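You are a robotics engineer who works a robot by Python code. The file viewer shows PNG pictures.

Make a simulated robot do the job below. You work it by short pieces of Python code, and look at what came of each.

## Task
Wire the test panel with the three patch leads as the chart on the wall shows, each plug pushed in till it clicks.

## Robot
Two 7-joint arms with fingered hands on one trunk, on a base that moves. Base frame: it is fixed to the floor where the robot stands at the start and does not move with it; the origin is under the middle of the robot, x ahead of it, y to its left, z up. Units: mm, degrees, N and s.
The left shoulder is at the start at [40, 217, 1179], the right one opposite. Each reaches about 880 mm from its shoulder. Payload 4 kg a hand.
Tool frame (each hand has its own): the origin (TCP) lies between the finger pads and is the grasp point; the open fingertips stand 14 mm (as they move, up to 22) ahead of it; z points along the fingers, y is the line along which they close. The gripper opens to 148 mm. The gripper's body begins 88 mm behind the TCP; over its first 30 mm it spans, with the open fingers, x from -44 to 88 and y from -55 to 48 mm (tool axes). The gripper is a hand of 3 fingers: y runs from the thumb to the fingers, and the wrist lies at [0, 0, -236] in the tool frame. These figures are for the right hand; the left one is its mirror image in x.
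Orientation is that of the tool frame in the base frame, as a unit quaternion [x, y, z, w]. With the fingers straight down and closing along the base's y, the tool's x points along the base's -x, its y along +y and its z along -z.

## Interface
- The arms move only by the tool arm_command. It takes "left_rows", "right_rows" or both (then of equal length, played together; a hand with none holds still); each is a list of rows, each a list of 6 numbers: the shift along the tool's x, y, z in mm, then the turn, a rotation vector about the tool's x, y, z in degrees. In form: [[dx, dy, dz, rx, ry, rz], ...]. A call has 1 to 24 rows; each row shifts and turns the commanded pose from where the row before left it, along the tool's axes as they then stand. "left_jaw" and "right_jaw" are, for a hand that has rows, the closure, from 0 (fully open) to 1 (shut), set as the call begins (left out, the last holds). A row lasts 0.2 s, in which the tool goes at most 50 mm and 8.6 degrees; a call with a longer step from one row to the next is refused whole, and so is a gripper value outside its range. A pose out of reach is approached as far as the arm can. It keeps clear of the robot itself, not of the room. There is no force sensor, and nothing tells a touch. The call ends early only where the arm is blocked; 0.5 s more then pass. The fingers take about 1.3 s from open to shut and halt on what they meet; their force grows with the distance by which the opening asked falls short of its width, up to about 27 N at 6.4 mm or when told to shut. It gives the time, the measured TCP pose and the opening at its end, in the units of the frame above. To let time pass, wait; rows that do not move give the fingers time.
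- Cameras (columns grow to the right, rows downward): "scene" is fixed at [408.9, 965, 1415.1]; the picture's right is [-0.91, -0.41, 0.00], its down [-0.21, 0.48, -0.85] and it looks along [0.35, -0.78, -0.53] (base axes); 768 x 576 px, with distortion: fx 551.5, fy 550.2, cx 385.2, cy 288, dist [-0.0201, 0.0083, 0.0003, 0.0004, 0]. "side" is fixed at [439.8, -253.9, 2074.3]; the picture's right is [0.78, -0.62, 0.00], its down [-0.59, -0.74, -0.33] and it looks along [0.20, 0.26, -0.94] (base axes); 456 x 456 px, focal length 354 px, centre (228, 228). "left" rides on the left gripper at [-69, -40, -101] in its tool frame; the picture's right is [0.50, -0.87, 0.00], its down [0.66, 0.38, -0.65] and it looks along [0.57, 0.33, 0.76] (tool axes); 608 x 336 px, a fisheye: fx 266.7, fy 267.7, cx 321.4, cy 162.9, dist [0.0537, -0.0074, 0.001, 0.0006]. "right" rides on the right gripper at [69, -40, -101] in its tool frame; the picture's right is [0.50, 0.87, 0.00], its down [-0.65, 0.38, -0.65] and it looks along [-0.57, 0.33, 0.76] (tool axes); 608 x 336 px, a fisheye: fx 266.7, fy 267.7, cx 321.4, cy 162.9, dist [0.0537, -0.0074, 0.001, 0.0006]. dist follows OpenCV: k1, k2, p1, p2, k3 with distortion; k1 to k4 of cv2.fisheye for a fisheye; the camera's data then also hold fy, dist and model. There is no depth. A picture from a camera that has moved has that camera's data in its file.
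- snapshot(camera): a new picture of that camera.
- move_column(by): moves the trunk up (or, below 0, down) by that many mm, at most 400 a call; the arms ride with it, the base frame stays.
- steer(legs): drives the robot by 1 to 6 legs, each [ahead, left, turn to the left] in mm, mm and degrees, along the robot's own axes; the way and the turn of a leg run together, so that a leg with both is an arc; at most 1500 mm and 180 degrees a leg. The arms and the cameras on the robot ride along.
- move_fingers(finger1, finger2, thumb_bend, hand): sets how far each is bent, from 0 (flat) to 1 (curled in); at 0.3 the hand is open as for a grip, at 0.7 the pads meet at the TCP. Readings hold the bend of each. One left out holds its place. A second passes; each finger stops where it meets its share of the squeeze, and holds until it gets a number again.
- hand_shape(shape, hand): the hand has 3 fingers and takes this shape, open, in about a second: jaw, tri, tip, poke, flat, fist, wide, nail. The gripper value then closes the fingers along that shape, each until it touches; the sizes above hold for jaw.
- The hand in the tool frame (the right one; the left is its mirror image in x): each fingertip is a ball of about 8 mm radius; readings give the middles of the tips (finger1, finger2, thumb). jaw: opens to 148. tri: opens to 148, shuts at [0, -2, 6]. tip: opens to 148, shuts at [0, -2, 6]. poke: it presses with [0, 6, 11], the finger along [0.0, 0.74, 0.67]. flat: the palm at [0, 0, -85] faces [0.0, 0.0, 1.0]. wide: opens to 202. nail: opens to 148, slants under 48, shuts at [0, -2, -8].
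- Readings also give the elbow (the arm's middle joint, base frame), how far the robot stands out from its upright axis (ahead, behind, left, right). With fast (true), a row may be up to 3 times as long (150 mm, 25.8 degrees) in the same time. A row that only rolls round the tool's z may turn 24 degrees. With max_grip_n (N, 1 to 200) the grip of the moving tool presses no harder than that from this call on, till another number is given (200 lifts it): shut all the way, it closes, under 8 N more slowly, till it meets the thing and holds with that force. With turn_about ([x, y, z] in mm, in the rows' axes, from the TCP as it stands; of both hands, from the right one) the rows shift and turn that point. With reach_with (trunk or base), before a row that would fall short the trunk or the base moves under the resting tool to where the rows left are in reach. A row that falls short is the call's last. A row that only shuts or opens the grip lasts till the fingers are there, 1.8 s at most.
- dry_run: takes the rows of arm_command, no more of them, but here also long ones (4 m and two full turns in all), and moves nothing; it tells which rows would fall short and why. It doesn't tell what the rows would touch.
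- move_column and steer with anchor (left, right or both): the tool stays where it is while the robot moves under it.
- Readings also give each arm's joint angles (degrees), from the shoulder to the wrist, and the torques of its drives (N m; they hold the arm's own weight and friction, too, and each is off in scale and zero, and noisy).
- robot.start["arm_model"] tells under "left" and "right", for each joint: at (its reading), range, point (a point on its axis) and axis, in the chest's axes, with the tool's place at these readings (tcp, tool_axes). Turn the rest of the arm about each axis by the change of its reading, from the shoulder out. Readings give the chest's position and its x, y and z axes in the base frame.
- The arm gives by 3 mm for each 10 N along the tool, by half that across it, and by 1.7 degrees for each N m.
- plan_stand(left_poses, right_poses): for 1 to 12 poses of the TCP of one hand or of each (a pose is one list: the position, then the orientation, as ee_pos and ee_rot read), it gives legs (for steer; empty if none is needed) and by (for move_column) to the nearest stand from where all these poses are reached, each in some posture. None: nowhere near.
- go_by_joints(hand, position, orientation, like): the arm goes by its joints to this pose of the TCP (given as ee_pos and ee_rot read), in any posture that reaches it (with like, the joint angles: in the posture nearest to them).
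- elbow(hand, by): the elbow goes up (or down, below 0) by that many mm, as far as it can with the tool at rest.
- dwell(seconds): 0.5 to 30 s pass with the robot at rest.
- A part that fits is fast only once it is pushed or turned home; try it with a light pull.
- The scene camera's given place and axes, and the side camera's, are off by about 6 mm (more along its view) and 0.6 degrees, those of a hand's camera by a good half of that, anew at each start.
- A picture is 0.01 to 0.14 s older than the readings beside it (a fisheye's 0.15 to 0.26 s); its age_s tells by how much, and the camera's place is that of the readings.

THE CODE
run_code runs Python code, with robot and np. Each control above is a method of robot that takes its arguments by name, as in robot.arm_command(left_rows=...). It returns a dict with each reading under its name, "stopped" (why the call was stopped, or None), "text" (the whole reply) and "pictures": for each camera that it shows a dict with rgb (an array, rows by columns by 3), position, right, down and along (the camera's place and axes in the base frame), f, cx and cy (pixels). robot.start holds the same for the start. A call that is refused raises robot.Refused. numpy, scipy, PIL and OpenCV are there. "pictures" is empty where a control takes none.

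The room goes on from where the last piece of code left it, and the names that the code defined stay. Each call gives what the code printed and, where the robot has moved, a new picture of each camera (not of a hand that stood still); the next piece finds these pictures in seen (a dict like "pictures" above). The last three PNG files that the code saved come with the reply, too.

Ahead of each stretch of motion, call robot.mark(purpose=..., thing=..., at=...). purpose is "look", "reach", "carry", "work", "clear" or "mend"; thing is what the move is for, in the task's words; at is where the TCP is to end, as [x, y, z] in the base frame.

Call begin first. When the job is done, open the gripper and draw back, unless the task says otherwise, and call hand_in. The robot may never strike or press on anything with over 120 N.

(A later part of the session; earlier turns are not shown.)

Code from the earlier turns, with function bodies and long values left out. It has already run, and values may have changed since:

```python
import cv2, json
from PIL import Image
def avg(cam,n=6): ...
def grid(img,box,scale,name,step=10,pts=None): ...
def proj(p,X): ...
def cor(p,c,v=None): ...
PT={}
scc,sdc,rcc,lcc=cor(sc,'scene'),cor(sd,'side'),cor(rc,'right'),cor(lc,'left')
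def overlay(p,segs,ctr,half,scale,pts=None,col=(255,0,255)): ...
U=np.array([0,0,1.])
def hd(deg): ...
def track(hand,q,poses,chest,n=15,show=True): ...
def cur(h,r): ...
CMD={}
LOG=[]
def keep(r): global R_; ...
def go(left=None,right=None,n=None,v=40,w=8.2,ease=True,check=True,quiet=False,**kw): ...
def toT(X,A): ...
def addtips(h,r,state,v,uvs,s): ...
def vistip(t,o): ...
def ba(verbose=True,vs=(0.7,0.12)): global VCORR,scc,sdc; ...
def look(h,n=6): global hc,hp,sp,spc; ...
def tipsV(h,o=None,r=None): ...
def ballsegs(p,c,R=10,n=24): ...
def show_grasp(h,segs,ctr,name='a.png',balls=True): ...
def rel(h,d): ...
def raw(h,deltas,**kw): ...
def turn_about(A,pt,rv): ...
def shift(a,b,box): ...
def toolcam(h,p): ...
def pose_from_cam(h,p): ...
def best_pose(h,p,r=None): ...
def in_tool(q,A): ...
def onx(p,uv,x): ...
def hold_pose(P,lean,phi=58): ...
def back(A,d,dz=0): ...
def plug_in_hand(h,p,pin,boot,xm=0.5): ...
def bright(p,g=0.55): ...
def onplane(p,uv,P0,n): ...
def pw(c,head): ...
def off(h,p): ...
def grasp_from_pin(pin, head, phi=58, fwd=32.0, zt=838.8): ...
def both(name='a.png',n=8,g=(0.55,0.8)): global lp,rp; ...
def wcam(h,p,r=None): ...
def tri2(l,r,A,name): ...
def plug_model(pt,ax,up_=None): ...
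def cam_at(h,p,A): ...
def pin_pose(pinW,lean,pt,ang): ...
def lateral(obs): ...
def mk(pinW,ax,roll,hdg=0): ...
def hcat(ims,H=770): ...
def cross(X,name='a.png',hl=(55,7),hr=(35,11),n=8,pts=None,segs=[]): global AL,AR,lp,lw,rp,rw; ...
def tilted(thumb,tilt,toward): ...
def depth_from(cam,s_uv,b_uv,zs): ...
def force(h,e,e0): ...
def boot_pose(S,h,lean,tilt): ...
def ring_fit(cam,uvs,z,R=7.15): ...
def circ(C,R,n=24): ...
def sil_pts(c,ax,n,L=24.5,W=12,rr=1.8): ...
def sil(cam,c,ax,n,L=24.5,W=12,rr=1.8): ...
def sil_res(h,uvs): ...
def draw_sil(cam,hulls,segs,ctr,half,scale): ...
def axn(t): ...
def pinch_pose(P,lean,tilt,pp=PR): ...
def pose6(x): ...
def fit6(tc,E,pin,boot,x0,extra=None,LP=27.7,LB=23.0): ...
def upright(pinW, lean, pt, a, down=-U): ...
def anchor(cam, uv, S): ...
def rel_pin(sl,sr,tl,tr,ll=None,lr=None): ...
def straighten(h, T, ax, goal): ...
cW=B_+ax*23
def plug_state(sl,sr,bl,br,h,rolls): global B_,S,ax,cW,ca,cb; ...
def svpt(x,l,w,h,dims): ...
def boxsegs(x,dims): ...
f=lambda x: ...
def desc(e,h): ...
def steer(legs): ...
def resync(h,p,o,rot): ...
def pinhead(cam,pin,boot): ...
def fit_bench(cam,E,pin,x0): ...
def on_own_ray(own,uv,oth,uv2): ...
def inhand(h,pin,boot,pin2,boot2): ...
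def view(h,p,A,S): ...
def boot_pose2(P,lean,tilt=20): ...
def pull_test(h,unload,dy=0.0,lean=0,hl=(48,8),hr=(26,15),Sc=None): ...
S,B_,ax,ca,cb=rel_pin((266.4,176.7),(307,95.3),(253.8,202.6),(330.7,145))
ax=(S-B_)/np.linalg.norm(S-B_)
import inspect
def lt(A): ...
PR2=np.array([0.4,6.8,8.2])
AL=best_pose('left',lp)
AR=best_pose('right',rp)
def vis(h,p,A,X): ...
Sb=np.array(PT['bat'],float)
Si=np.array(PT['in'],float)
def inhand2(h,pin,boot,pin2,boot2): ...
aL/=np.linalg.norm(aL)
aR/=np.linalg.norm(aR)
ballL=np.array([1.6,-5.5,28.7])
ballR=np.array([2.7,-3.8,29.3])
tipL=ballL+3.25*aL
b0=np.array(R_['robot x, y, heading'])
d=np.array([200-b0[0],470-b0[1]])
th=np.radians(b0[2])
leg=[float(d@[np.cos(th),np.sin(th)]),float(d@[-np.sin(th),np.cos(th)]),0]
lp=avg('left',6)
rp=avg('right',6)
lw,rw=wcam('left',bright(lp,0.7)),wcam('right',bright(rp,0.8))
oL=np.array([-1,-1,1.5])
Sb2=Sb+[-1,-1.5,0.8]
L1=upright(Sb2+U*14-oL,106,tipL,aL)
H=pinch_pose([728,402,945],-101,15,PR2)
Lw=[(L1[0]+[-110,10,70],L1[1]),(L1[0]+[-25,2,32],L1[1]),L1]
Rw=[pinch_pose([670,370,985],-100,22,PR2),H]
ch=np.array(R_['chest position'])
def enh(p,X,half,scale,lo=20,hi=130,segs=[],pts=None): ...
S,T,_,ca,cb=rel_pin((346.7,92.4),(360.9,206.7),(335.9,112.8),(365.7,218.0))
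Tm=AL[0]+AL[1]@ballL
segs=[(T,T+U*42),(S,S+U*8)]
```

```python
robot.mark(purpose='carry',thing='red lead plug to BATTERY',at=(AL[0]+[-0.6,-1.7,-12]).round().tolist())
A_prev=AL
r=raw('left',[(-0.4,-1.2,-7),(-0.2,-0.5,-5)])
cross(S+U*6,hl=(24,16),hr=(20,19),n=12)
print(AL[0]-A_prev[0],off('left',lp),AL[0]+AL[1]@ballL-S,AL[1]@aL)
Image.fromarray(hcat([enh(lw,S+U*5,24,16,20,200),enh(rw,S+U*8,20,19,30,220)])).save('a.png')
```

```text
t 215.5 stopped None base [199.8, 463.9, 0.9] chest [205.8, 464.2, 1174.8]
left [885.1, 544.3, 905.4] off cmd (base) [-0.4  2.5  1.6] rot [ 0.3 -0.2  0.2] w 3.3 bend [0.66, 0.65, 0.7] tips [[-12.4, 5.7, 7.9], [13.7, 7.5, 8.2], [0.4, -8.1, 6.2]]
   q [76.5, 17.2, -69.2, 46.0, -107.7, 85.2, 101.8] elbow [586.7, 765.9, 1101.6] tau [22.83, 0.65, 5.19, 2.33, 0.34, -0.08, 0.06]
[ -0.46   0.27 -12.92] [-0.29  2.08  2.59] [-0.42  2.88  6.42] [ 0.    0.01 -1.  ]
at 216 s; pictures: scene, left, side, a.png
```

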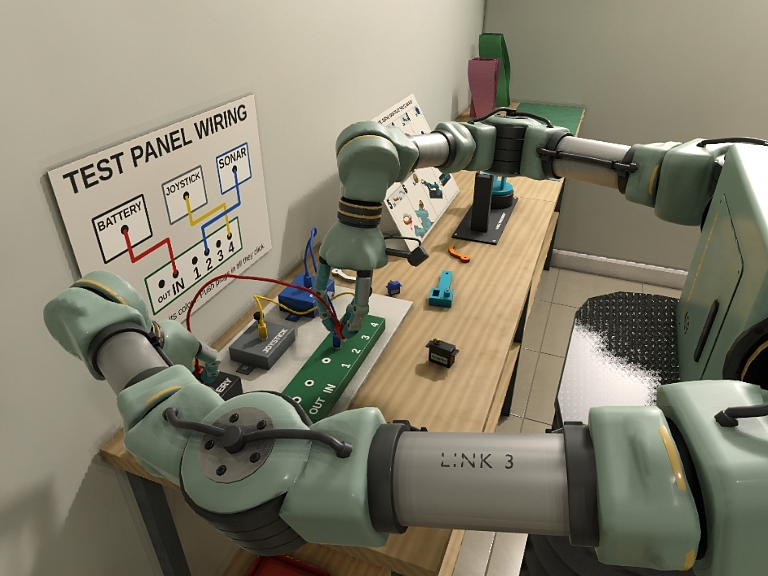

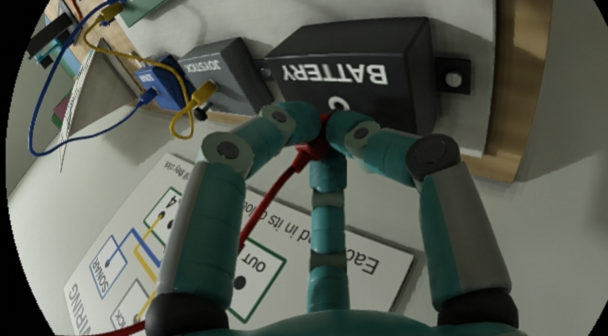

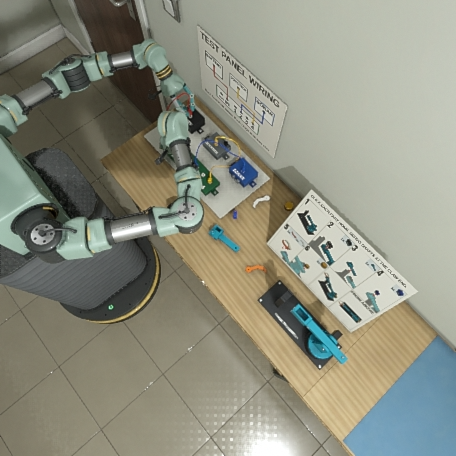

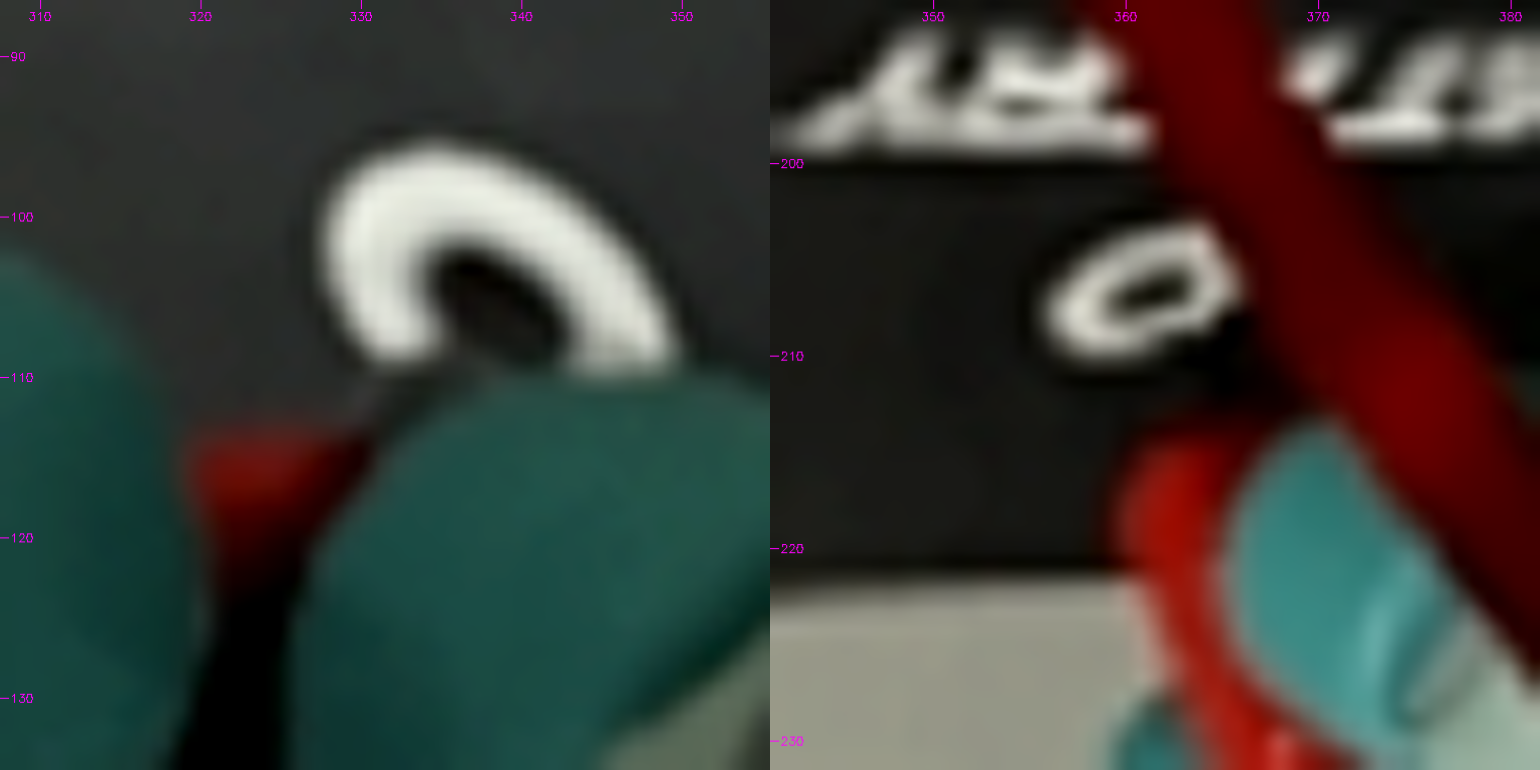

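```python
S,T,_,ca,cb=rel_pin((339.1,106.1),(360.9,206.7),(335.4,113.0),(362.7,210.5))
Tm=AL[0]+AL[1]@ballL; print('model ball - S (own cam anchored)',Tm+ca['position']-lw['position']-S)
def circle3(C,r,n=36): 
    P=[C+r*hd(a) for a in np.linspace(0,360,n+1)]; return list(zip(P[:-1],P[1:]))
segs=[(T,T+U*42),(S,S+U*8)]+circle3(S,7.5)+circle3(S,3.5)
Image.fromarray(hcat([enh(ca,S+U*5,24,16,20,120,segs=segs),enh(cb,S+U*8,20,19,15,120,segs=segs)])).save('a.png')
```

```text
socket [890.2 530.9 872.4] [[0.0, -0.1], [-0.0, 0.0]] tip-socket [0.17 0.72 5.91] [[0.03, -0.08], [-0.01, 0.04]]
model ball - S (own cam anchored) [-1.09  1.89  7.1 ]
at 216 s; pictures: a.png
```

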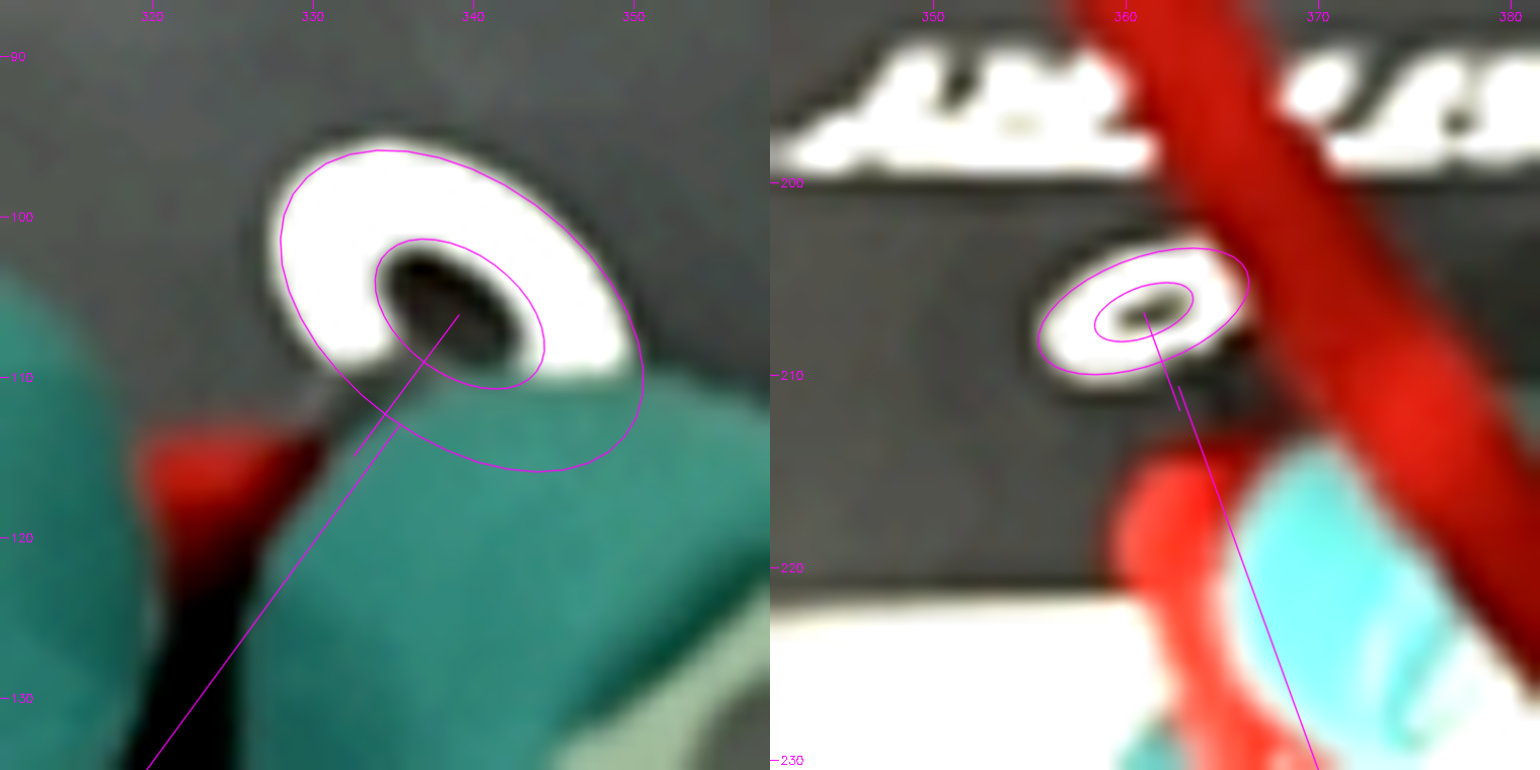

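```python
freeL=np.array(R_['left_joint torques']); A_prev=AL; Sbat=S.copy()
robot.mark(purpose='work',thing='red lead plug into BATTERY',at=(AL[0]+[0,-0.7,-11.5]).round().tolist())
r=raw('left',[(-0.1,-1.0,-2),(0,0,-3),(0,0,-3.5),(0,0,-3)])
print('F',force('left',r,freeL))
cross(S+U*6,hl=(24,16),hr=(20,19),n=10)
print(AL[0]-A_prev[0],off('left',lp),AL[0]+AL[1]@ballL-S,AL[1]@aL)
Image.fromarray(hcat([enh(lw,S+U*15,44,9,15,160),enh(rw,S+U*18,24,16,20,200)])).save('a.png')
```

```text
t 216.7 stopped None base [199.8, 463.9, 0.9] chest [205.6, 464.2, 1174.8]
left [885.0, 543.5, 894.3] off cmd (base) [-0.4  2.7  2. ] rot [ 0.4 -0.1  0.1] w 3.6 bend [0.66, 0.65, 0.7] tips [[-10.7, 6.2, 8.1], [13.5, 8.0, 7.9], [0.4, -8.1, 6.2]]
   q [75.5, 16.7, -69.1, 45.1, -107.5, 84.2, 101.3] elbow [586.3, 762.7, 1095.4] tau [21.95, 0.47, 4.48, 2.61, 0.17, -0.01, 0.08]
F [0.19 0.35 1.61]
[ -0.44  -0.95 -11.9 ] [-0.63  2.13  2.19] [-1.55  0.95 -4.78] [ 0.    0.01 -1.  ]
at 217 s; pictures: scene, left, side, a.png
```

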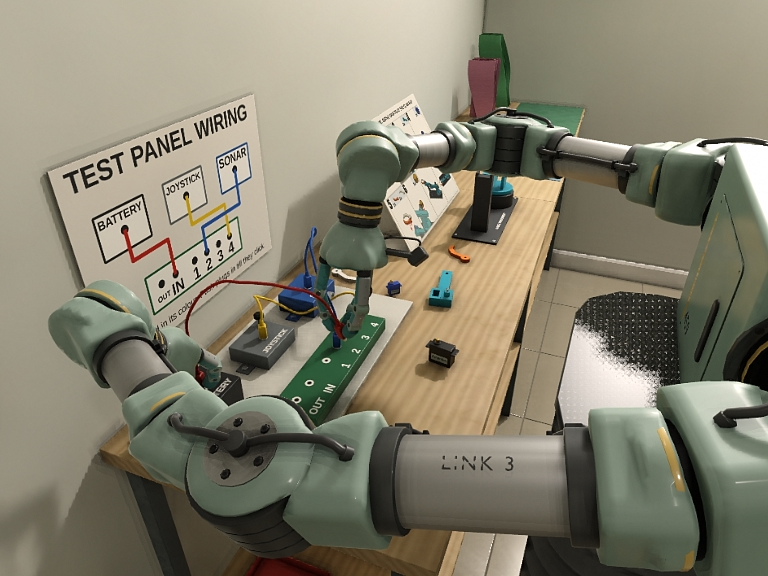

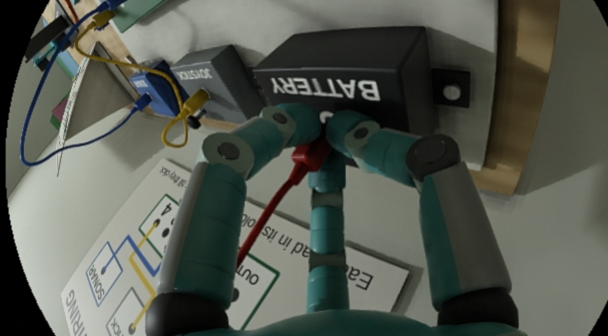

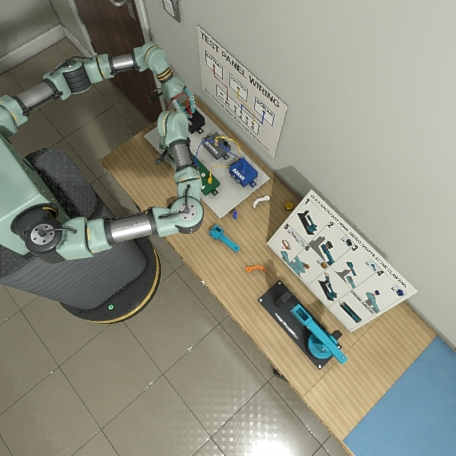

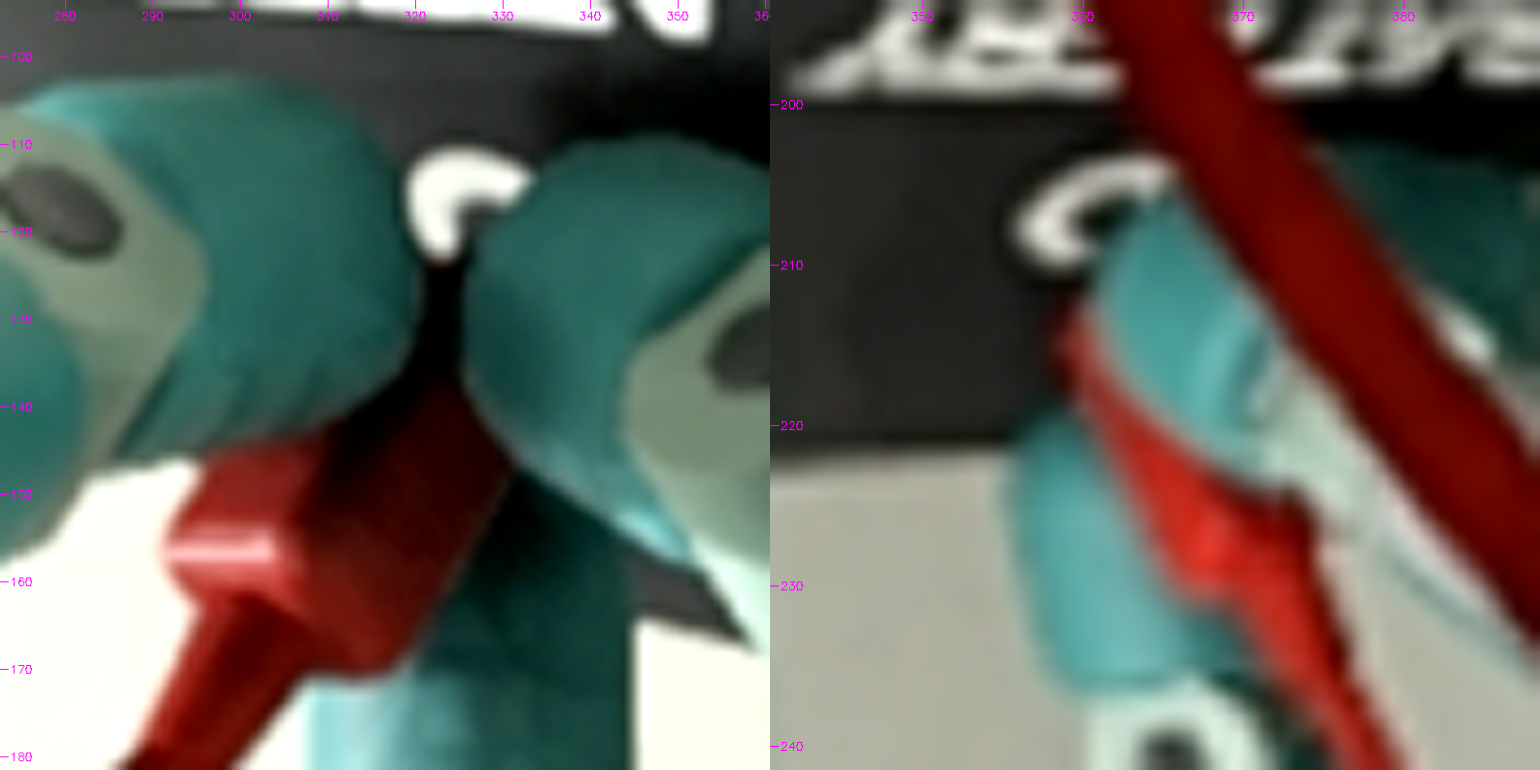

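```python
Image.fromarray(hcat([enh(lw,S+U*26,50,8,15,160),enh(rw,S+U*24,28,14,20,200)])).save('a.png')
print(proj(lw,S),proj(rw,S))
```

```text
[[330.82 120.19]] [[361.   206.65]]
at 217 s; pictures: a.png
```

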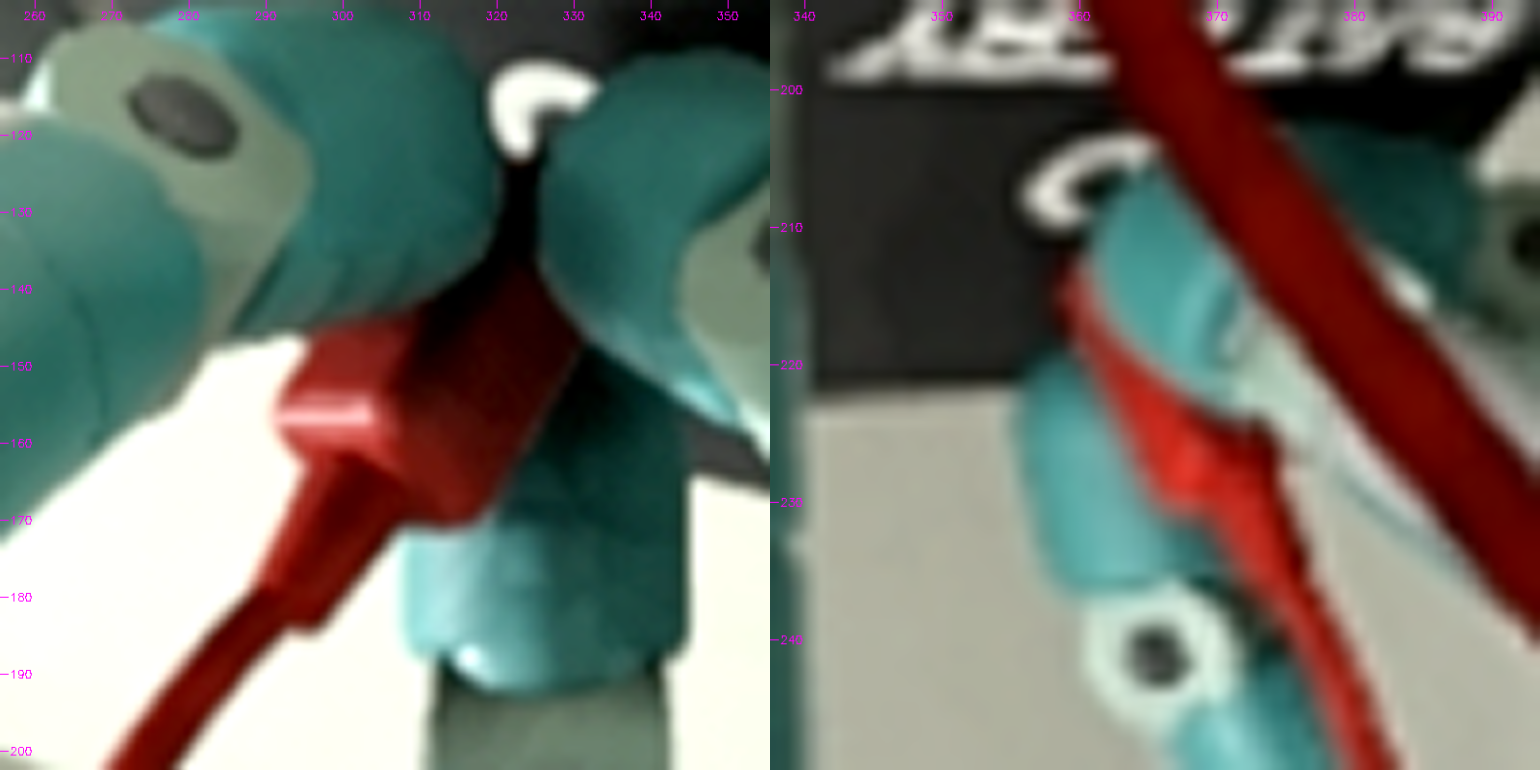

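```python
def plug_state2(sl,sr,bl,br,h,roll):
    global S,B_,ax,ca,cb,cW
    S,B_,ax,ca,cb=rel_pin(sl,sr,bl,br)
    ax=(S-B_)/np.linalg.norm(S-B_); print('depth %.1f'%(45.3-np.linalg.norm(S-B_)),'axis',ax.round(3),'slant %.1f'%np.degrees(np.arccos(-ax[2])))
    cW=B_+ax*23; cam,c0,p=(cb,rw,rp) if h=='right' else (ca,lw,lp)
    A=best_pose(h,p); sh=cam['position']-c0['position']
    nW=hd(roll); nW=nW-ax*(nW@ax); nW/=np.linalg.norm(nW)
    for nm,t in zip(('f1','f2','th'),np.array(R_[h+'_fingertips'])@A[1].T+A[0]+sh): d=t-cW; print(roll,nm,'s %.1f n %.1f side %.1f'%(d@ax,d@nW,d@np.cross(ax,nW)),'height',(t-S)[2].round(1))
    oth=ca if h=='right' else cb
    Image.fromarray(hcat([draw_sil(bright(c,0.7),[sil(c,cW,ax,nW,24.3,12.1)],[(B_,B_+ax*45.3)]+circle3(S,7.5),cW,hh,770//(2*hh)+1) for c,hh in((cam,46),(oth,26))])).save('a.png')
plug_state2((330.6,120.7),(360.9,206.7),(292.6,180.9),(375.0,235.8),'left',106)
```

```text
socket [890.4 530.8 872.5] [[0.1, -0.2], [-0.0, 0.1]] tip-socket [-1.25  4.22 43.81] [[-0.25, 0.76], [-0.03, -0.31]]
depth 1.3 axis [ 0.03 -0.1  -0.99] slant 5.7
106 f1 s 1.8 n 1.8 side -13.1 height 19.0
106 f2 s 1.4 n -0.0 side 11.1 height 19.5
106 th s 7.3 n 15.1 side -1.9 height 12.2
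at 217 s; pictures: a.png
```

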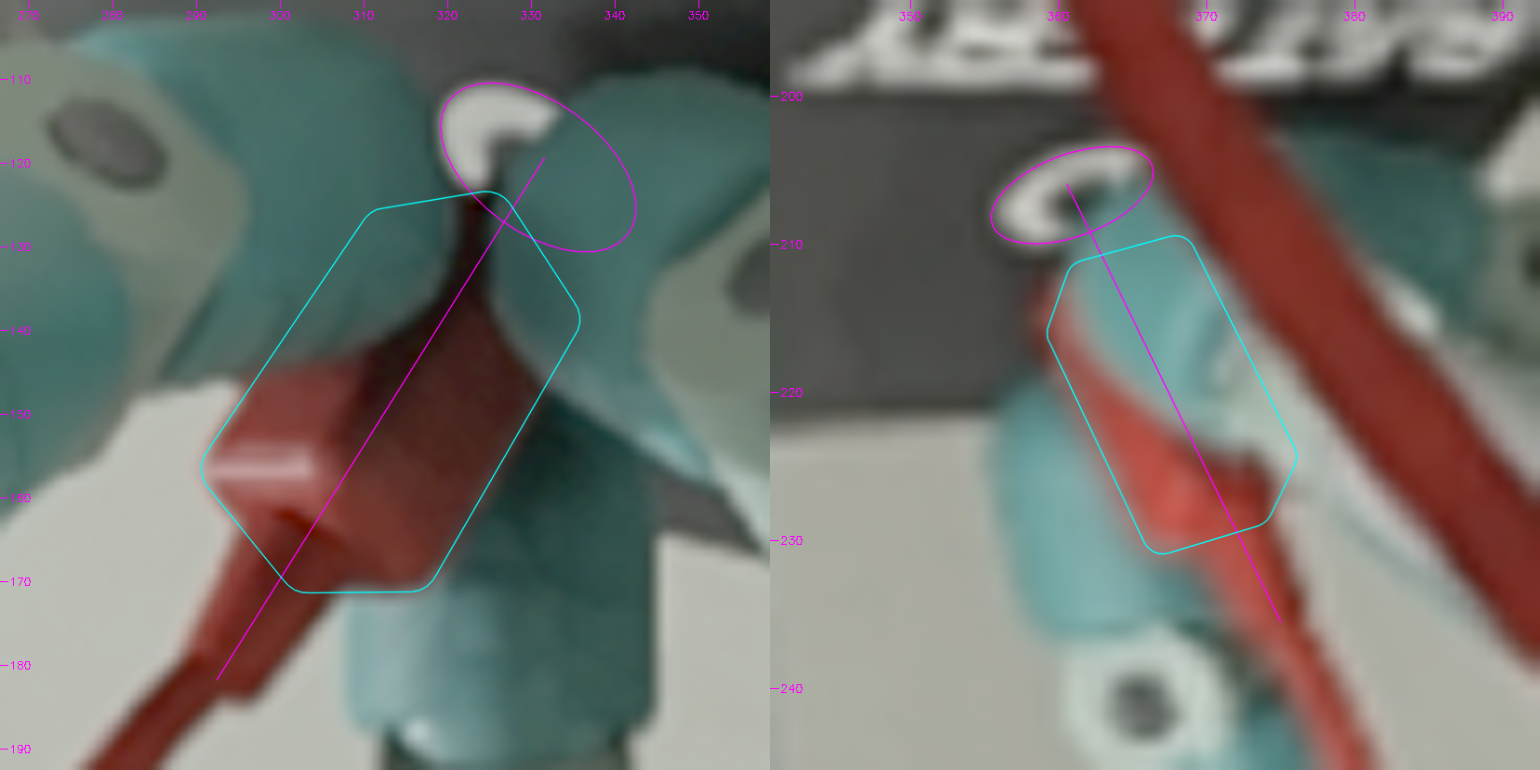

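```python
def show(h,rng,i0):
    for i in rng:
        e=LOG[i]; print(i,e['t'],e[h+'_ee_pos'],lt(cur(h,e)),'bend',e[h+'_bend'],e[h+'_fingertips'],'F',force(h,e,LOG[i0]).round(1))
print('yellow left'); show('left',range(20,38),21)
print('yellow right'); show('right',range(46,55),47)
print('blue left'); show('left',range(78,86),79)
print('blue right'); show('right',range(90,98),91)
print('first'); 
for i in range(3,12): e=LOG[i]; print(i,e['t'],e['left_ee_pos'],lt(cur('left',e)),e['left_bend'],e['left_fingertips'])
```

```text
yellow left
20 46.5 [880.2, 391.6, 886.0] lean 122 tilt 27 bend [0.72, 0.7, 0.69] [[-2.3, 5.2, 3.8], [10.2, -1.8, 6.9], [0.1, -9.1, 5.9]] F [-0.4  0.2  0.6]
21 47.5 [883.4, 393.1, 886.0] lean 122 tilt 27 bend [0.59, 0.59, 0.59] [[-25.3, 14.1, 5.8], [24.9, 13.8, 5.3], [-0.3, -29.0, 6.5]] F [-0. -0. -0.]
22 49.6 [896.4, 372.4, 887.1] lean 113 tilt 13 bend [0.59, 0.59, 0.59] [[-25.3, 14.1, 5.8], [24.9, 13.8, 5.3], [-0.3, -29.0, 6.5]] F [-1.6 -0.4  1.4]
23 51.4 [896.1, 373.9, 888.4] lean 113 tilt 13 bend [0.66, 0.69, 0.67] [[-12.4, 7.6, 5.6], [9.9, 4.3, 5.0], [0.3, -10.9, 4.2]] F [-3.2  0.3 -0.1]
24 53.4 [894.2, 372.9, 880.6] lean 113 tilt 13 bend [0.68, 0.69, 0.68] [[-12.0, 5.6, 3.5], [9.9, 4.3, 5.0], [-0.2, -7.9, 3.4]] F [-5.7  2.5 10.6]
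25 55.0 [890.9, 375.9, 875.4] lean 113 tilt 13 bend [0.69, 0.73, 0.69] [[-7.1, 11.6, 3.0], [8.3, -7.3, 0.8], [0.0, -4.3, 1.2]] F [-20.9   6.5  15.8]
26 55.9 [890.6, 375.5, 875.9] lean 113 tilt 12 bend [0.7, 0.73, 0.69] [[-7.1, 11.6, 3.0], [8.3, -7.3, 0.8], [0.0, -4.3, 1.2]] F [-16.3   5.2   3.2]
27 57.8 [894.9, 374.6, 884.3] lean 113 tilt 13 bend [0.6, 0.61, 0.6] [[-22.9, 12.8, 5.9], [22.1, 12.9, 6.3], [0.2, -25.6, 6.2]] F [-1.  -0.2  0.7]
28 59.4 [895.8, 372.4, 903.4] lean 114 tilt 4 bend [0.62, 0.62, 0.62] [[-19.1, 10.6, 5.8], [20.0, 12.0, 6.1], [-0.2, -22.3, 5.4]] F [ 0.3 -1.6 -0.6]
29 61.2 [895.7, 372.4, 903.4] lean 114 tilt 4 bend [0.7, 0.71, 0.67] [[-8.3, 4.8, 4.1], [7.0, 3.9, 3.5], [0.2, -10.4, 4.2]] F [-0.  -1.4 -0.6]
30 62.4 [895.8, 372.2, 903.3] lean 114 tilt 4 bend [0.68, 0.68, 0.68] [[-10.8, 6.3, 5.6], [9.8, 6.0, 5.6], [0.2, -12.2, 6.0]] F [ 0.1 -1.8 -0.1]
31 64.5 [896.8, 372.0, 892.9] lean 115 tilt 5 bend [0.66, 0.68, 0.68] [[-15.0, 7.7, 5.4], [9.8, 6.0, 5.6], [0.1, -8.6, 4.8]] F [-7.4  1.9 17.5]
32 65.9 [894.6, 371.8, 874.7] lean 114 tilt 4 bend [0.67, 0.66, 0.67] [[-11.6, 8.5, 5.8], [12.9, 6.9, 7.2], [0.0, -11.0, 3.8]] F [-7.9  1.4 -0.5]
33 68.5 [890.1, 378.4, 897.7] lean 132 tilt 20 bend [0.62, 0.62, 0.61] [[-20.5, 11.9, 6.3], [19.9, 11.0, 6.9], [-0.4, -23.6, 6.4]] F [-1.2 -0.1  1.2]
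34 70.0 [891.6, 375.7, 893.4] lean 132 tilt 20 bend [0.62, 0.62, 0.61] [[-20.5, 11.9, 6.3], [19.9, 11.0, 6.9], [-0.4, -23.6, 6.4]] F [-0.7 -0.1 -0.2]
35 71.3 [892.6, 375.8, 895.7] lean 132 tilt 20 bend [0.69, 0.69, 0.62] [[-9.0, 2.4, 7.0], [9.0, 2.7, 6.7], [-0.4, -23.6, 6.4]] F [-0.7 -1.3  4.5]
36 72.5 [891.4, 375.5, 892.9] lean 132 tilt 21 bend [0.69, 0.68, 0.62] [[-9.4, 5.0, 6.7], [9.1, 5.6, 6.6], [-0.4, -23.6, 6.4]] F [-2.  -1.  16.5]
37 73.7 [892.7, 375.5, 892.1] lean 132 tilt 21 bend [0.68, 0.69, 0.62] [[-10.1, 5.6, 6.3], [8.3, 6.4, 6.7], [-0.4, -23.6, 6.4]] F [-2.8  2.5 34.8]
yellow right
46 93.0 [770.6, 247.9, 900.2] lean -129 tilt 46 bend [0.66, 0.67, 0.7] [[13.3, 6.4, 8.5], [-9.5, 5.2, 9.8], [-0.5, -7.6, 6.1]] F [ 0.9 -0.1 -0.6]
47 94.1 [766.8, 246.1, 888.6] lean -129 tilt 48 bend [0.66, 0.67, 0.7] [[13.3, 6.4, 8.5], [-9.5, 5.2, 9.8], [-0.5, -7.6, 6.1]] F [-0. -0. -0.]
48 95.1 [768.0, 248.3, 879.1] lean -129 tilt 48 bend [0.66, 0.67, 0.7] [[12.8, 6.6, 8.1], [-9.4, 4.6, 9.0], [-0.5, -7.6, 6.1]] F [2.  1.2 0.2]
49 96.5 [772.9, 249.7, 882.3] lean -126 tilt 23 bend [0.66, 0.67, 0.7] [[12.8, 6.6, 8.1], [-9.4, 4.6, 9.0], [-0.5, -7.6, 6.1]] F [ 0.8  0.8 -2.4]
50 97.4 [771.2, 250.8, 883.1] lean -126 tilt 23 bend [0.69, 0.64, 0.7] [[9.0, 3.8, 6.4], [-14.7, 7.5, 8.4], [0.4, -8.2, 5.3]] F [-1.1  2.1 -2.6]
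51 98.5 [768.2, 252.7, 876.9] lean -127 tilt 23 bend [0.69, 0.65, 0.7] [[8.1, 4.2, 4.9], [-14.7, 7.5, 8.4], [0.4, -8.2, 5.3]] F [-0.8  1.8  0.2]
52 100.9 [773.4, 250.7, 902.3] lean -122 tilt 20 bend [0.63, 0.63, 0.63] [[18.2, 11.2, 6.1], [-18.8, 11.2, 5.9], [-0.7, -21.1, 6.0]] F [ 1.5  1.  -3.4]
53 102.2 [774.2, 250.3, 902.5] lean -122 tilt 20 bend [0.69, 0.69, 0.63] [[9.3, 3.2, 7.8], [-7.8, 2.8, 6.9], [-0.7, -21.1, 6.0]] F [ 1.6  1.4 -1. ]
54 103.3 [773.6, 251.7, 896.1] lean -122 tilt 20 bend [0.69, 0.69, 0.63] [[8.2, 4.2, 6.7], [-7.3, 4.9, 6.2], [-0.7, -21.1, 6.0]] F [1.7 1.  5.5]
blue left
78 153.7 [768.1, 352.5, 899.2] lean 113 tilt 33 bend [0.65, 0.66, 0.7] [[-13.6, 7.7, 9.6], [11.9, 6.1, 9.5], [0.5, -7.5, 5.6]] F [ 0.4 -1.3 -1.4]
79 154.6 [766.5, 350.0, 890.8] lean 113 tilt 31 bend [0.65, 0.66, 0.7] [[-13.6, 7.7, 9.6], [11.9, 6.1, 9.5], [0.5, -7.5, 5.6]] F [-0. -0. -0.]
80 155.9 [768.2, 349.8, 880.6] lean 113 tilt 31 bend [0.65, 0.66, 0.7] [[-13.0, 7.6, 9.3], [11.8, 6.3, 8.7], [0.5, -7.5, 5.6]] F [-0.2  0.5  2.9]
81 156.8 [767.6, 351.6, 871.5] lean 113 tilt 31 bend [0.65, 0.66, 0.7] [[-12.2, 9.1, 9.0], [10.9, 6.4, 8.1], [0.5, -7.5, 5.6]] F [ 0.4 -0.3  2.6]
82 158.4 [769.6, 345.7, 899.5] lean 114 tilt 20 bend [0.63, 0.63, 0.63] [[-18.3, 10.6, 6.3], [18.7, 11.2, 6.0], [0.2, -19.7, 5.7]] F [-0.2 -0.1 -0.9]
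83 159.7 [769.6, 345.2, 900.0] lean 114 tilt 20 bend [0.69, 0.69, 0.63] [[-8.0, 3.0, 7.1], [9.0, 4.4, 7.5], [0.2, -19.7, 5.7]] F [-0.  -1.   0.8]
84 161.3 [769.7, 343.2, 891.2] lean 114 tilt 21 bend [0.68, 0.68, 0.63] [[-9.3, 5.1, 6.7], [10.3, 5.0, 7.0], [0.2, -19.7, 5.7]] F [-1.4 -2.  22.5]
85 162.3 [770.5, 344.4, 889.2] lean 114 tilt 21 bend [0.67, 0.68, 0.63] [[-10.2, 6.9, 5.9], [9.1, 7.3, 6.4], [0.2, -19.7, 5.7]] F [-0.7  1.  31.7]
blue right
90 168.8 [891.8, 206.1, 912.4] lean -127 tilt 36 bend [0.69, 0.63, 0.69] [[7.3, 7.3, 5.8], [-16.5, 6.5, 11.9], [0.3, -9.1, 5.8]] F [-0.7 -0.   0. ]
91 169.7 [889.6, 203.0, 898.8] lean -127 tilt 36 bend [0.69, 0.63, 0.69] [[7.3, 7.3, 5.8], [-16.5, 6.5, 11.9], [0.3, -9.1, 5.8]] F [-0. -0. -0.]
92 170.8 [889.5, 203.4, 892.1] lean -127 tilt 36 bend [0.69, 0.62, 0.69] [[5.5, 7.9, 6.0], [-17.6, 7.1, 12.2], [0.3, -9.1, 5.8]] F [ 0.1 -0.3  3.2]
93 171.7 [889.4, 203.0, 888.0] lean -127 tilt 36 bend [0.69, 0.62, 0.69] [[6.0, 9.0, 6.1], [-17.6, 7.1, 12.2], [0.3, -9.1, 5.8]] F [0.3 0.  2.7]
94 174.1 [897.5, 205.6, 912.9] lean -118 tilt 22 bend [0.63, 0.62, 0.62] [[19.0, 10.7, 6.3], [-19.9, 10.9, 5.3], [0.3, -21.4, 6.2]] F [ 2.3  1.  -2.2]
95 174.6 [899.0, 202.1, 911.7] lean -118 tilt 22 bend [0.63, 0.62, 0.62] [[19.0, 10.7, 6.3], [-19.9, 10.9, 5.3], [0.3, -21.4, 6.2]] F [ 2.   0.3 -1.8]
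96 176.0 [898.1, 203.3, 912.3] lean -118 tilt 22 bend [0.69, 0.69, 0.62] [[9.1, 3.5, 7.1], [-7.4, 3.1, 6.0], [0.3, -21.4, 6.2]] F [ 2.1  0.7 -0.2]
97 177.8 [898.7, 203.1, 900.9] lean -118 tilt 23 bend [0.68, 0.68, 0.62] [[10.0, 6.0, 6.0], [-9.3, 6.2, 7.7], [0.3, -21.4, 6.2]] F [ 2.   0.2 24.3]
first
3 11.0 [548.8, 437.2, 842.8] lean 93 tilt -58 [0.64, 0.64, 0.64] [[-17.3, 8.4, 6.2], [16.7, 10.2, 6.6], [-0.1, -20.2, 7.0]]
4 12.1 [546.6, 437.6, 842.0] lean 93 tilt -58 [0.66, 0.66, 0.7] [[-14.2, 7.1, 5.8], [12.5, 6.8, 6.1], [-0.2, -5.4, 5.4]]
5 13.9 [547.6, 430.9, 877.1] lean 93 tilt -58 [0.67, 0.69, 0.71] [[-11.4, 3.7, 6.3], [12.2, -1.1, 6.1], [-0.5, 2.0, 3.9]]
6 15.3 [548.6, 436.8, 858.1] lean 93 tilt -58 [0.63, 0.63, 0.63] [[-18.1, 10.7, 6.2], [16.4, 9.4, 5.5], [-0.4, -20.4, 5.8]]
7 16.4 [549.9, 439.2, 839.3] lean 97 tilt -58 [0.64, 0.64, 0.63] [[-17.9, 8.9, 4.9], [16.3, 9.2, 4.9], [-0.4, -20.4, 5.8]]
8 17.2 [549.6, 439.7, 839.2] lean 97 tilt -58 [0.66, 0.66, 0.68] [[-12.7, 6.5, 6.7], [13.0, 7.3, 6.7], [0.3, -11.9, 5.6]]
9 18.8 [551.4, 432.1, 869.5] lean 97 tilt -58 [0.66, 0.66, 0.68] [[-12.7, 6.5, 6.7], [13.0, 7.3, 6.7], [0.3, -11.9, 5.6]]
10 19.6 [551.4, 432.1, 869.4] lean 97 tilt -58 [0.66, 0.66, 0.7] [[-12.7, 6.5, 6.7], [13.0, 7.3, 6.7], [0.0, -8.1, 6.0]]
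11 24.0 [551.4, 408.0, 893.6] lean 102 tilt 32 [0.66, 0.66, 0.7] [[-12.6, 7.3, 7.3], [12.1, 6.3, 6.8], [0.4, -7.0, 7.1]]
at 217 s; pictures: none, as the robot has not moved
```

```python
o=off('left',lp); A_prev=AL; lw0,rw0=lw,rw
rv=np.degrees(np.cross(ax,-U)); print(rv)
A=turn_about(CMD['left'],S-o,rv*1.1); A=(A[0]+[0,0,-2.5],A[1])
r=go(left=A,n=3,max_grip_n=200)
print('F',force('left',r,freeL))
cross(S+U*6,hl=(24,16),hr=(20,19),n=10)
print(AL[0]-A_prev[0],off('left',lp),proj(lw,S),proj(rw,S))
Image.fromarray(hcat([enh(lw,S+U*26,50,8,15,160),enh(rw,S+U*24,28,14,20,200)])).save('a.png')
```

```text
[ 5.49  1.63 -0.  ]
rows 3
t 218.1 stopped None base [199.8, 463.9, 0.9] chest [205.8, 462.9, 1174.7]
left [886.2, 540.6, 895.1] off cmd (base) [0.1 2.2 4. ] rot [ 0.4 -0.3  0. ] w 3.6 bend [0.67, 0.65, 0.7] tips [[-11.5, 7.4, 8.5], [13.5, 8.0, 7.9], [0.4, -8.1, 6.2]]
   q [78.7, 12.8, -73.4, 39.8, -110.1, 87.8, 100.9] elbow [595.5, 740.8, 1114.1] tau [22.06, 0.07, 3.39, 1.06, -0.1, 0.15, -0.03]
F [ 0.49 -0.93  2.68]
[ 1.7  -2.96 -0.04] [0.36 1.56 3.33] [[330.19 120.84]] [[360.86 206.76]]
at 218 s; pictures: scene, left, side, a.png
```

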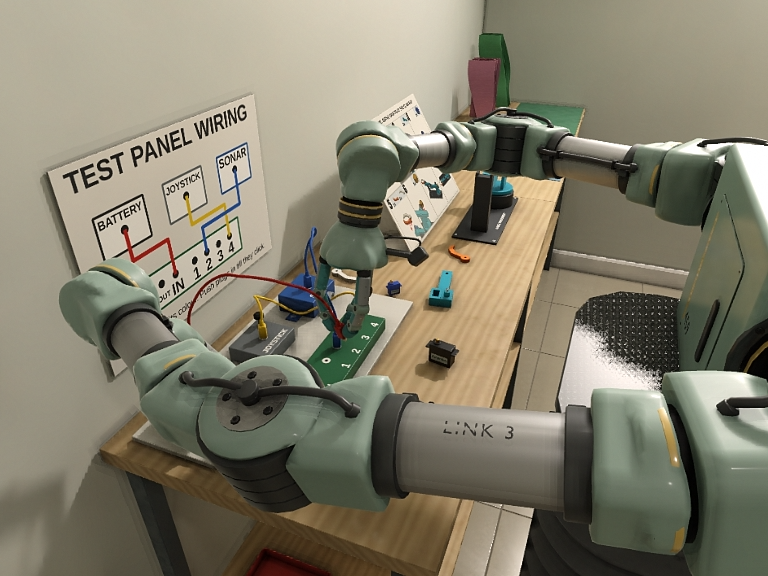

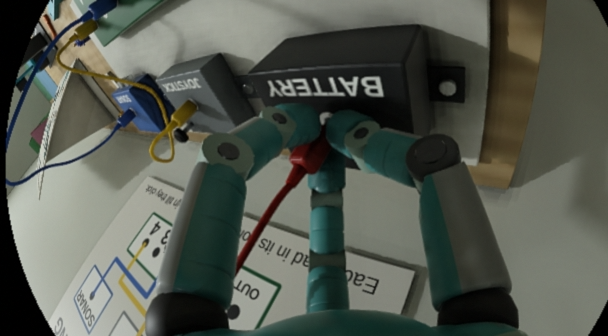

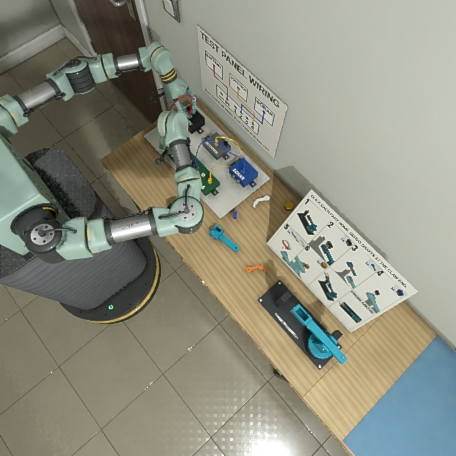

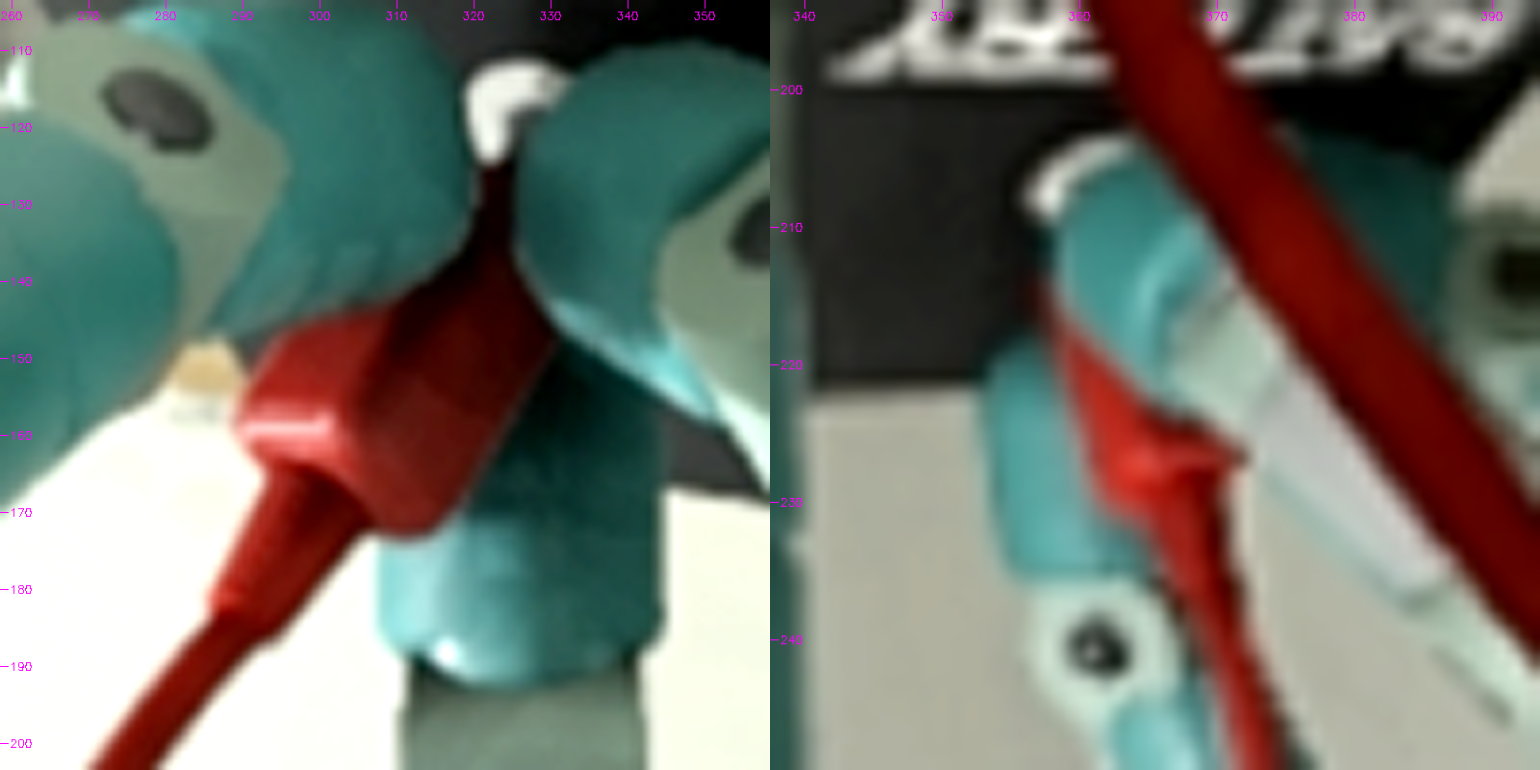

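```python
plug_state2((330.5,121.4),(360.9,206.7),(290.3,184.3),(369.3,236.4),'left',106)
```

```text
socket [890.6 530.9 872.5] [[0.1, -0.3], [-0.0, 0.1]] tip-socket [ 1.8  -2.26 43.38] [[0.2, -0.7], [0.0, 0.28]]
depth 1.8 axis [-0.04  0.05 -1.  ] slant 3.8
106 f1 s 2.7 n 0.6 side -13.9 height 18.2
106 f2 s 1.9 n -0.0 side 11.1 height 18.3
106 th s 8.9 n 14.8 side -1.7 height 12.5
at 218 s; pictures: a.png
```

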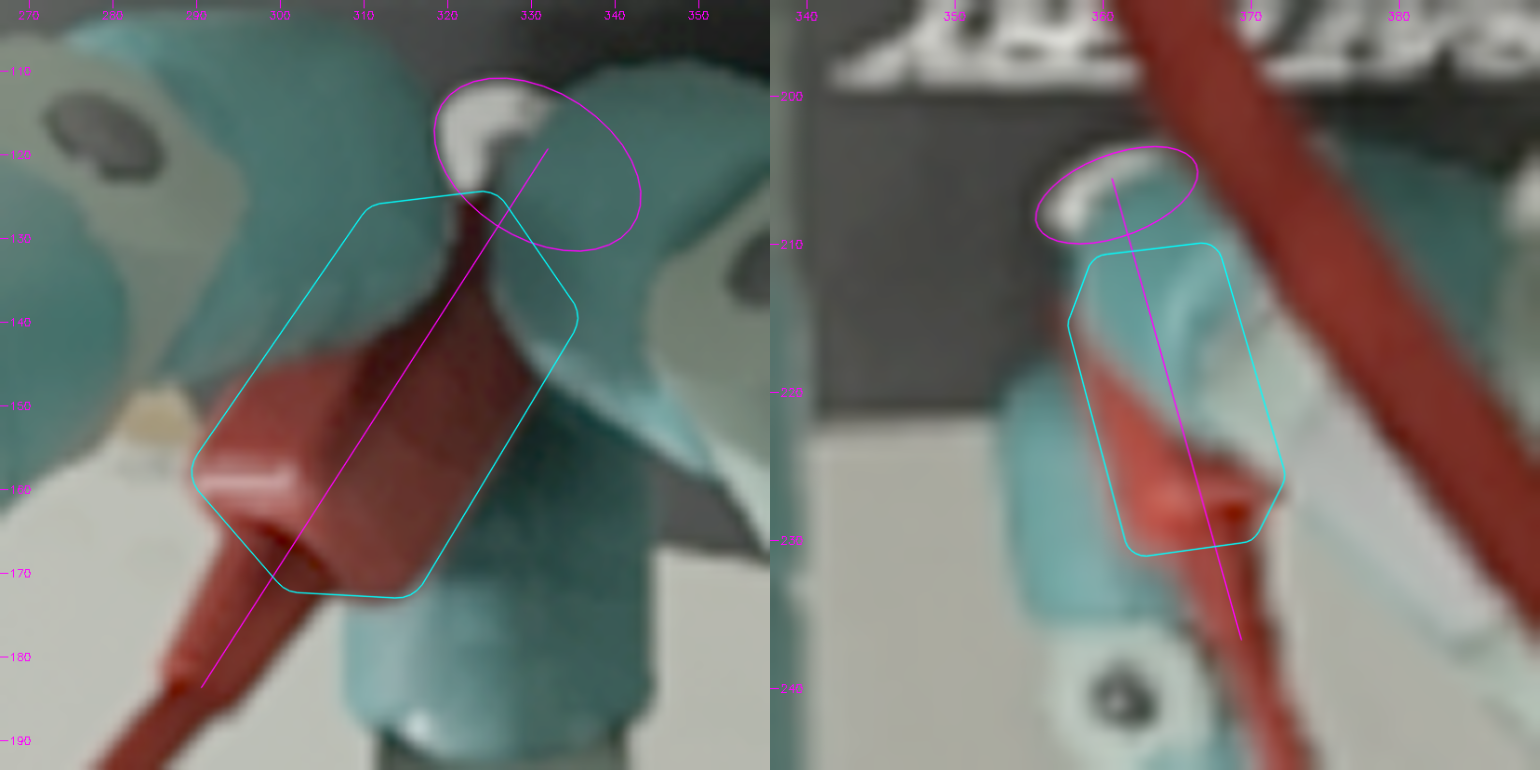

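```python
from scipy.optimize import minimize
def rod(P0,t0,P1,t1,L,lam,N=20,pinned=None,x0=None,tw=0.0,wp=0.0):
    # cable from P0 (tangent t0) to P1 (tangent t1 pointing into the plug); pinned: plug length, P1 is then the tip and the plug turns freely
    ds=L/N
    def unpack(x):
        v=x.reshape(-1,3); return v/np.linalg.norm(v,axis=1)[:,None]
    def pts(x):
        t=unpack(x); return np.vstack([P0,P0+np.cumsum(t[:N]*ds,0)]),t
    def E(x):
        p,t=pts(x); te=t[N] if pinned else t1
        d=np.diff(t[:N],axis=0); e=(d**2).sum()/ds/2+((t[0]-t0)**2).sum()/ds+((t[N-1]-te)**2).sum()/ds
        e+=((p[1:,2]+p[:-1,2])/2-P1[2]).sum()*ds/lam**3
        if pinned: e+=wp*(-te[2])*pinned/2/lam**3
        e+=1e-3*((np.linalg.norm(x.reshape(-1,3),axis=1)-1)**2).sum()
        return e*100
    def C(x):
        p,t=pts(x); return (p[-1]+(t[N]*pinned if pinned else 0)-P1)/10
    if x0 is None:
        h=(P1-P0)*[1,1,0]; h/=np.linalg.norm(h); a=np.linspace(0.05,np.pi-0.05,N+(1 if pinned else 0)); x0=(np.cos(a)[:,None]*U+np.sin(a)[:,None]*h).ravel()
    s=minimize(E,x0,constraints={'type':'eq','fun':C},method='SLSQP',options={'maxiter':300,'ftol':1e-9})
    p,t=pts(s.x); return p,t,s
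sn=avg('scene',6); sdn=avg('side',6)
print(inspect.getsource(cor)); print(type(scc),[k for k in scc.keys()] if isinstance(scc,dict) else '')
bootR=AR[0]+AR[1]@(ballR-aR*42.05); tR=-(AR[1]@aR); print(bootR,tR,B_,ax)
Image.fromarray(hcat([grid(sn['rgb'],(170,230,390,380),4,None,20),grid(sdn['rgb'],(150,80,240,170),7,None,10)])).save('a.png')
Image.fromarray(np.vstack([cv2.resize(lw['rgb'],None,fx=1.7,fy=1.7,interpolation=cv2.INTER_CUBIC),cv2.resize(rw['rgb'],None,fx=1.7,fy=1.7,interpolation=cv2.INTER_CUBIC)])).save('b.png')
```

```text
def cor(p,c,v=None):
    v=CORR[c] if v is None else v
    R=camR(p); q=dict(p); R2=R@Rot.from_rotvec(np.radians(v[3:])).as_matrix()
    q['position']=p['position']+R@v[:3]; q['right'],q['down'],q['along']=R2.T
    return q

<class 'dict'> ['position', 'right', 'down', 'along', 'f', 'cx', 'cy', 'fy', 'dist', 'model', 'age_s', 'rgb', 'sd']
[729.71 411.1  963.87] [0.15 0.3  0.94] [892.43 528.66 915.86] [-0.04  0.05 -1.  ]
at 218 s; pictures: a.png, b.png
```

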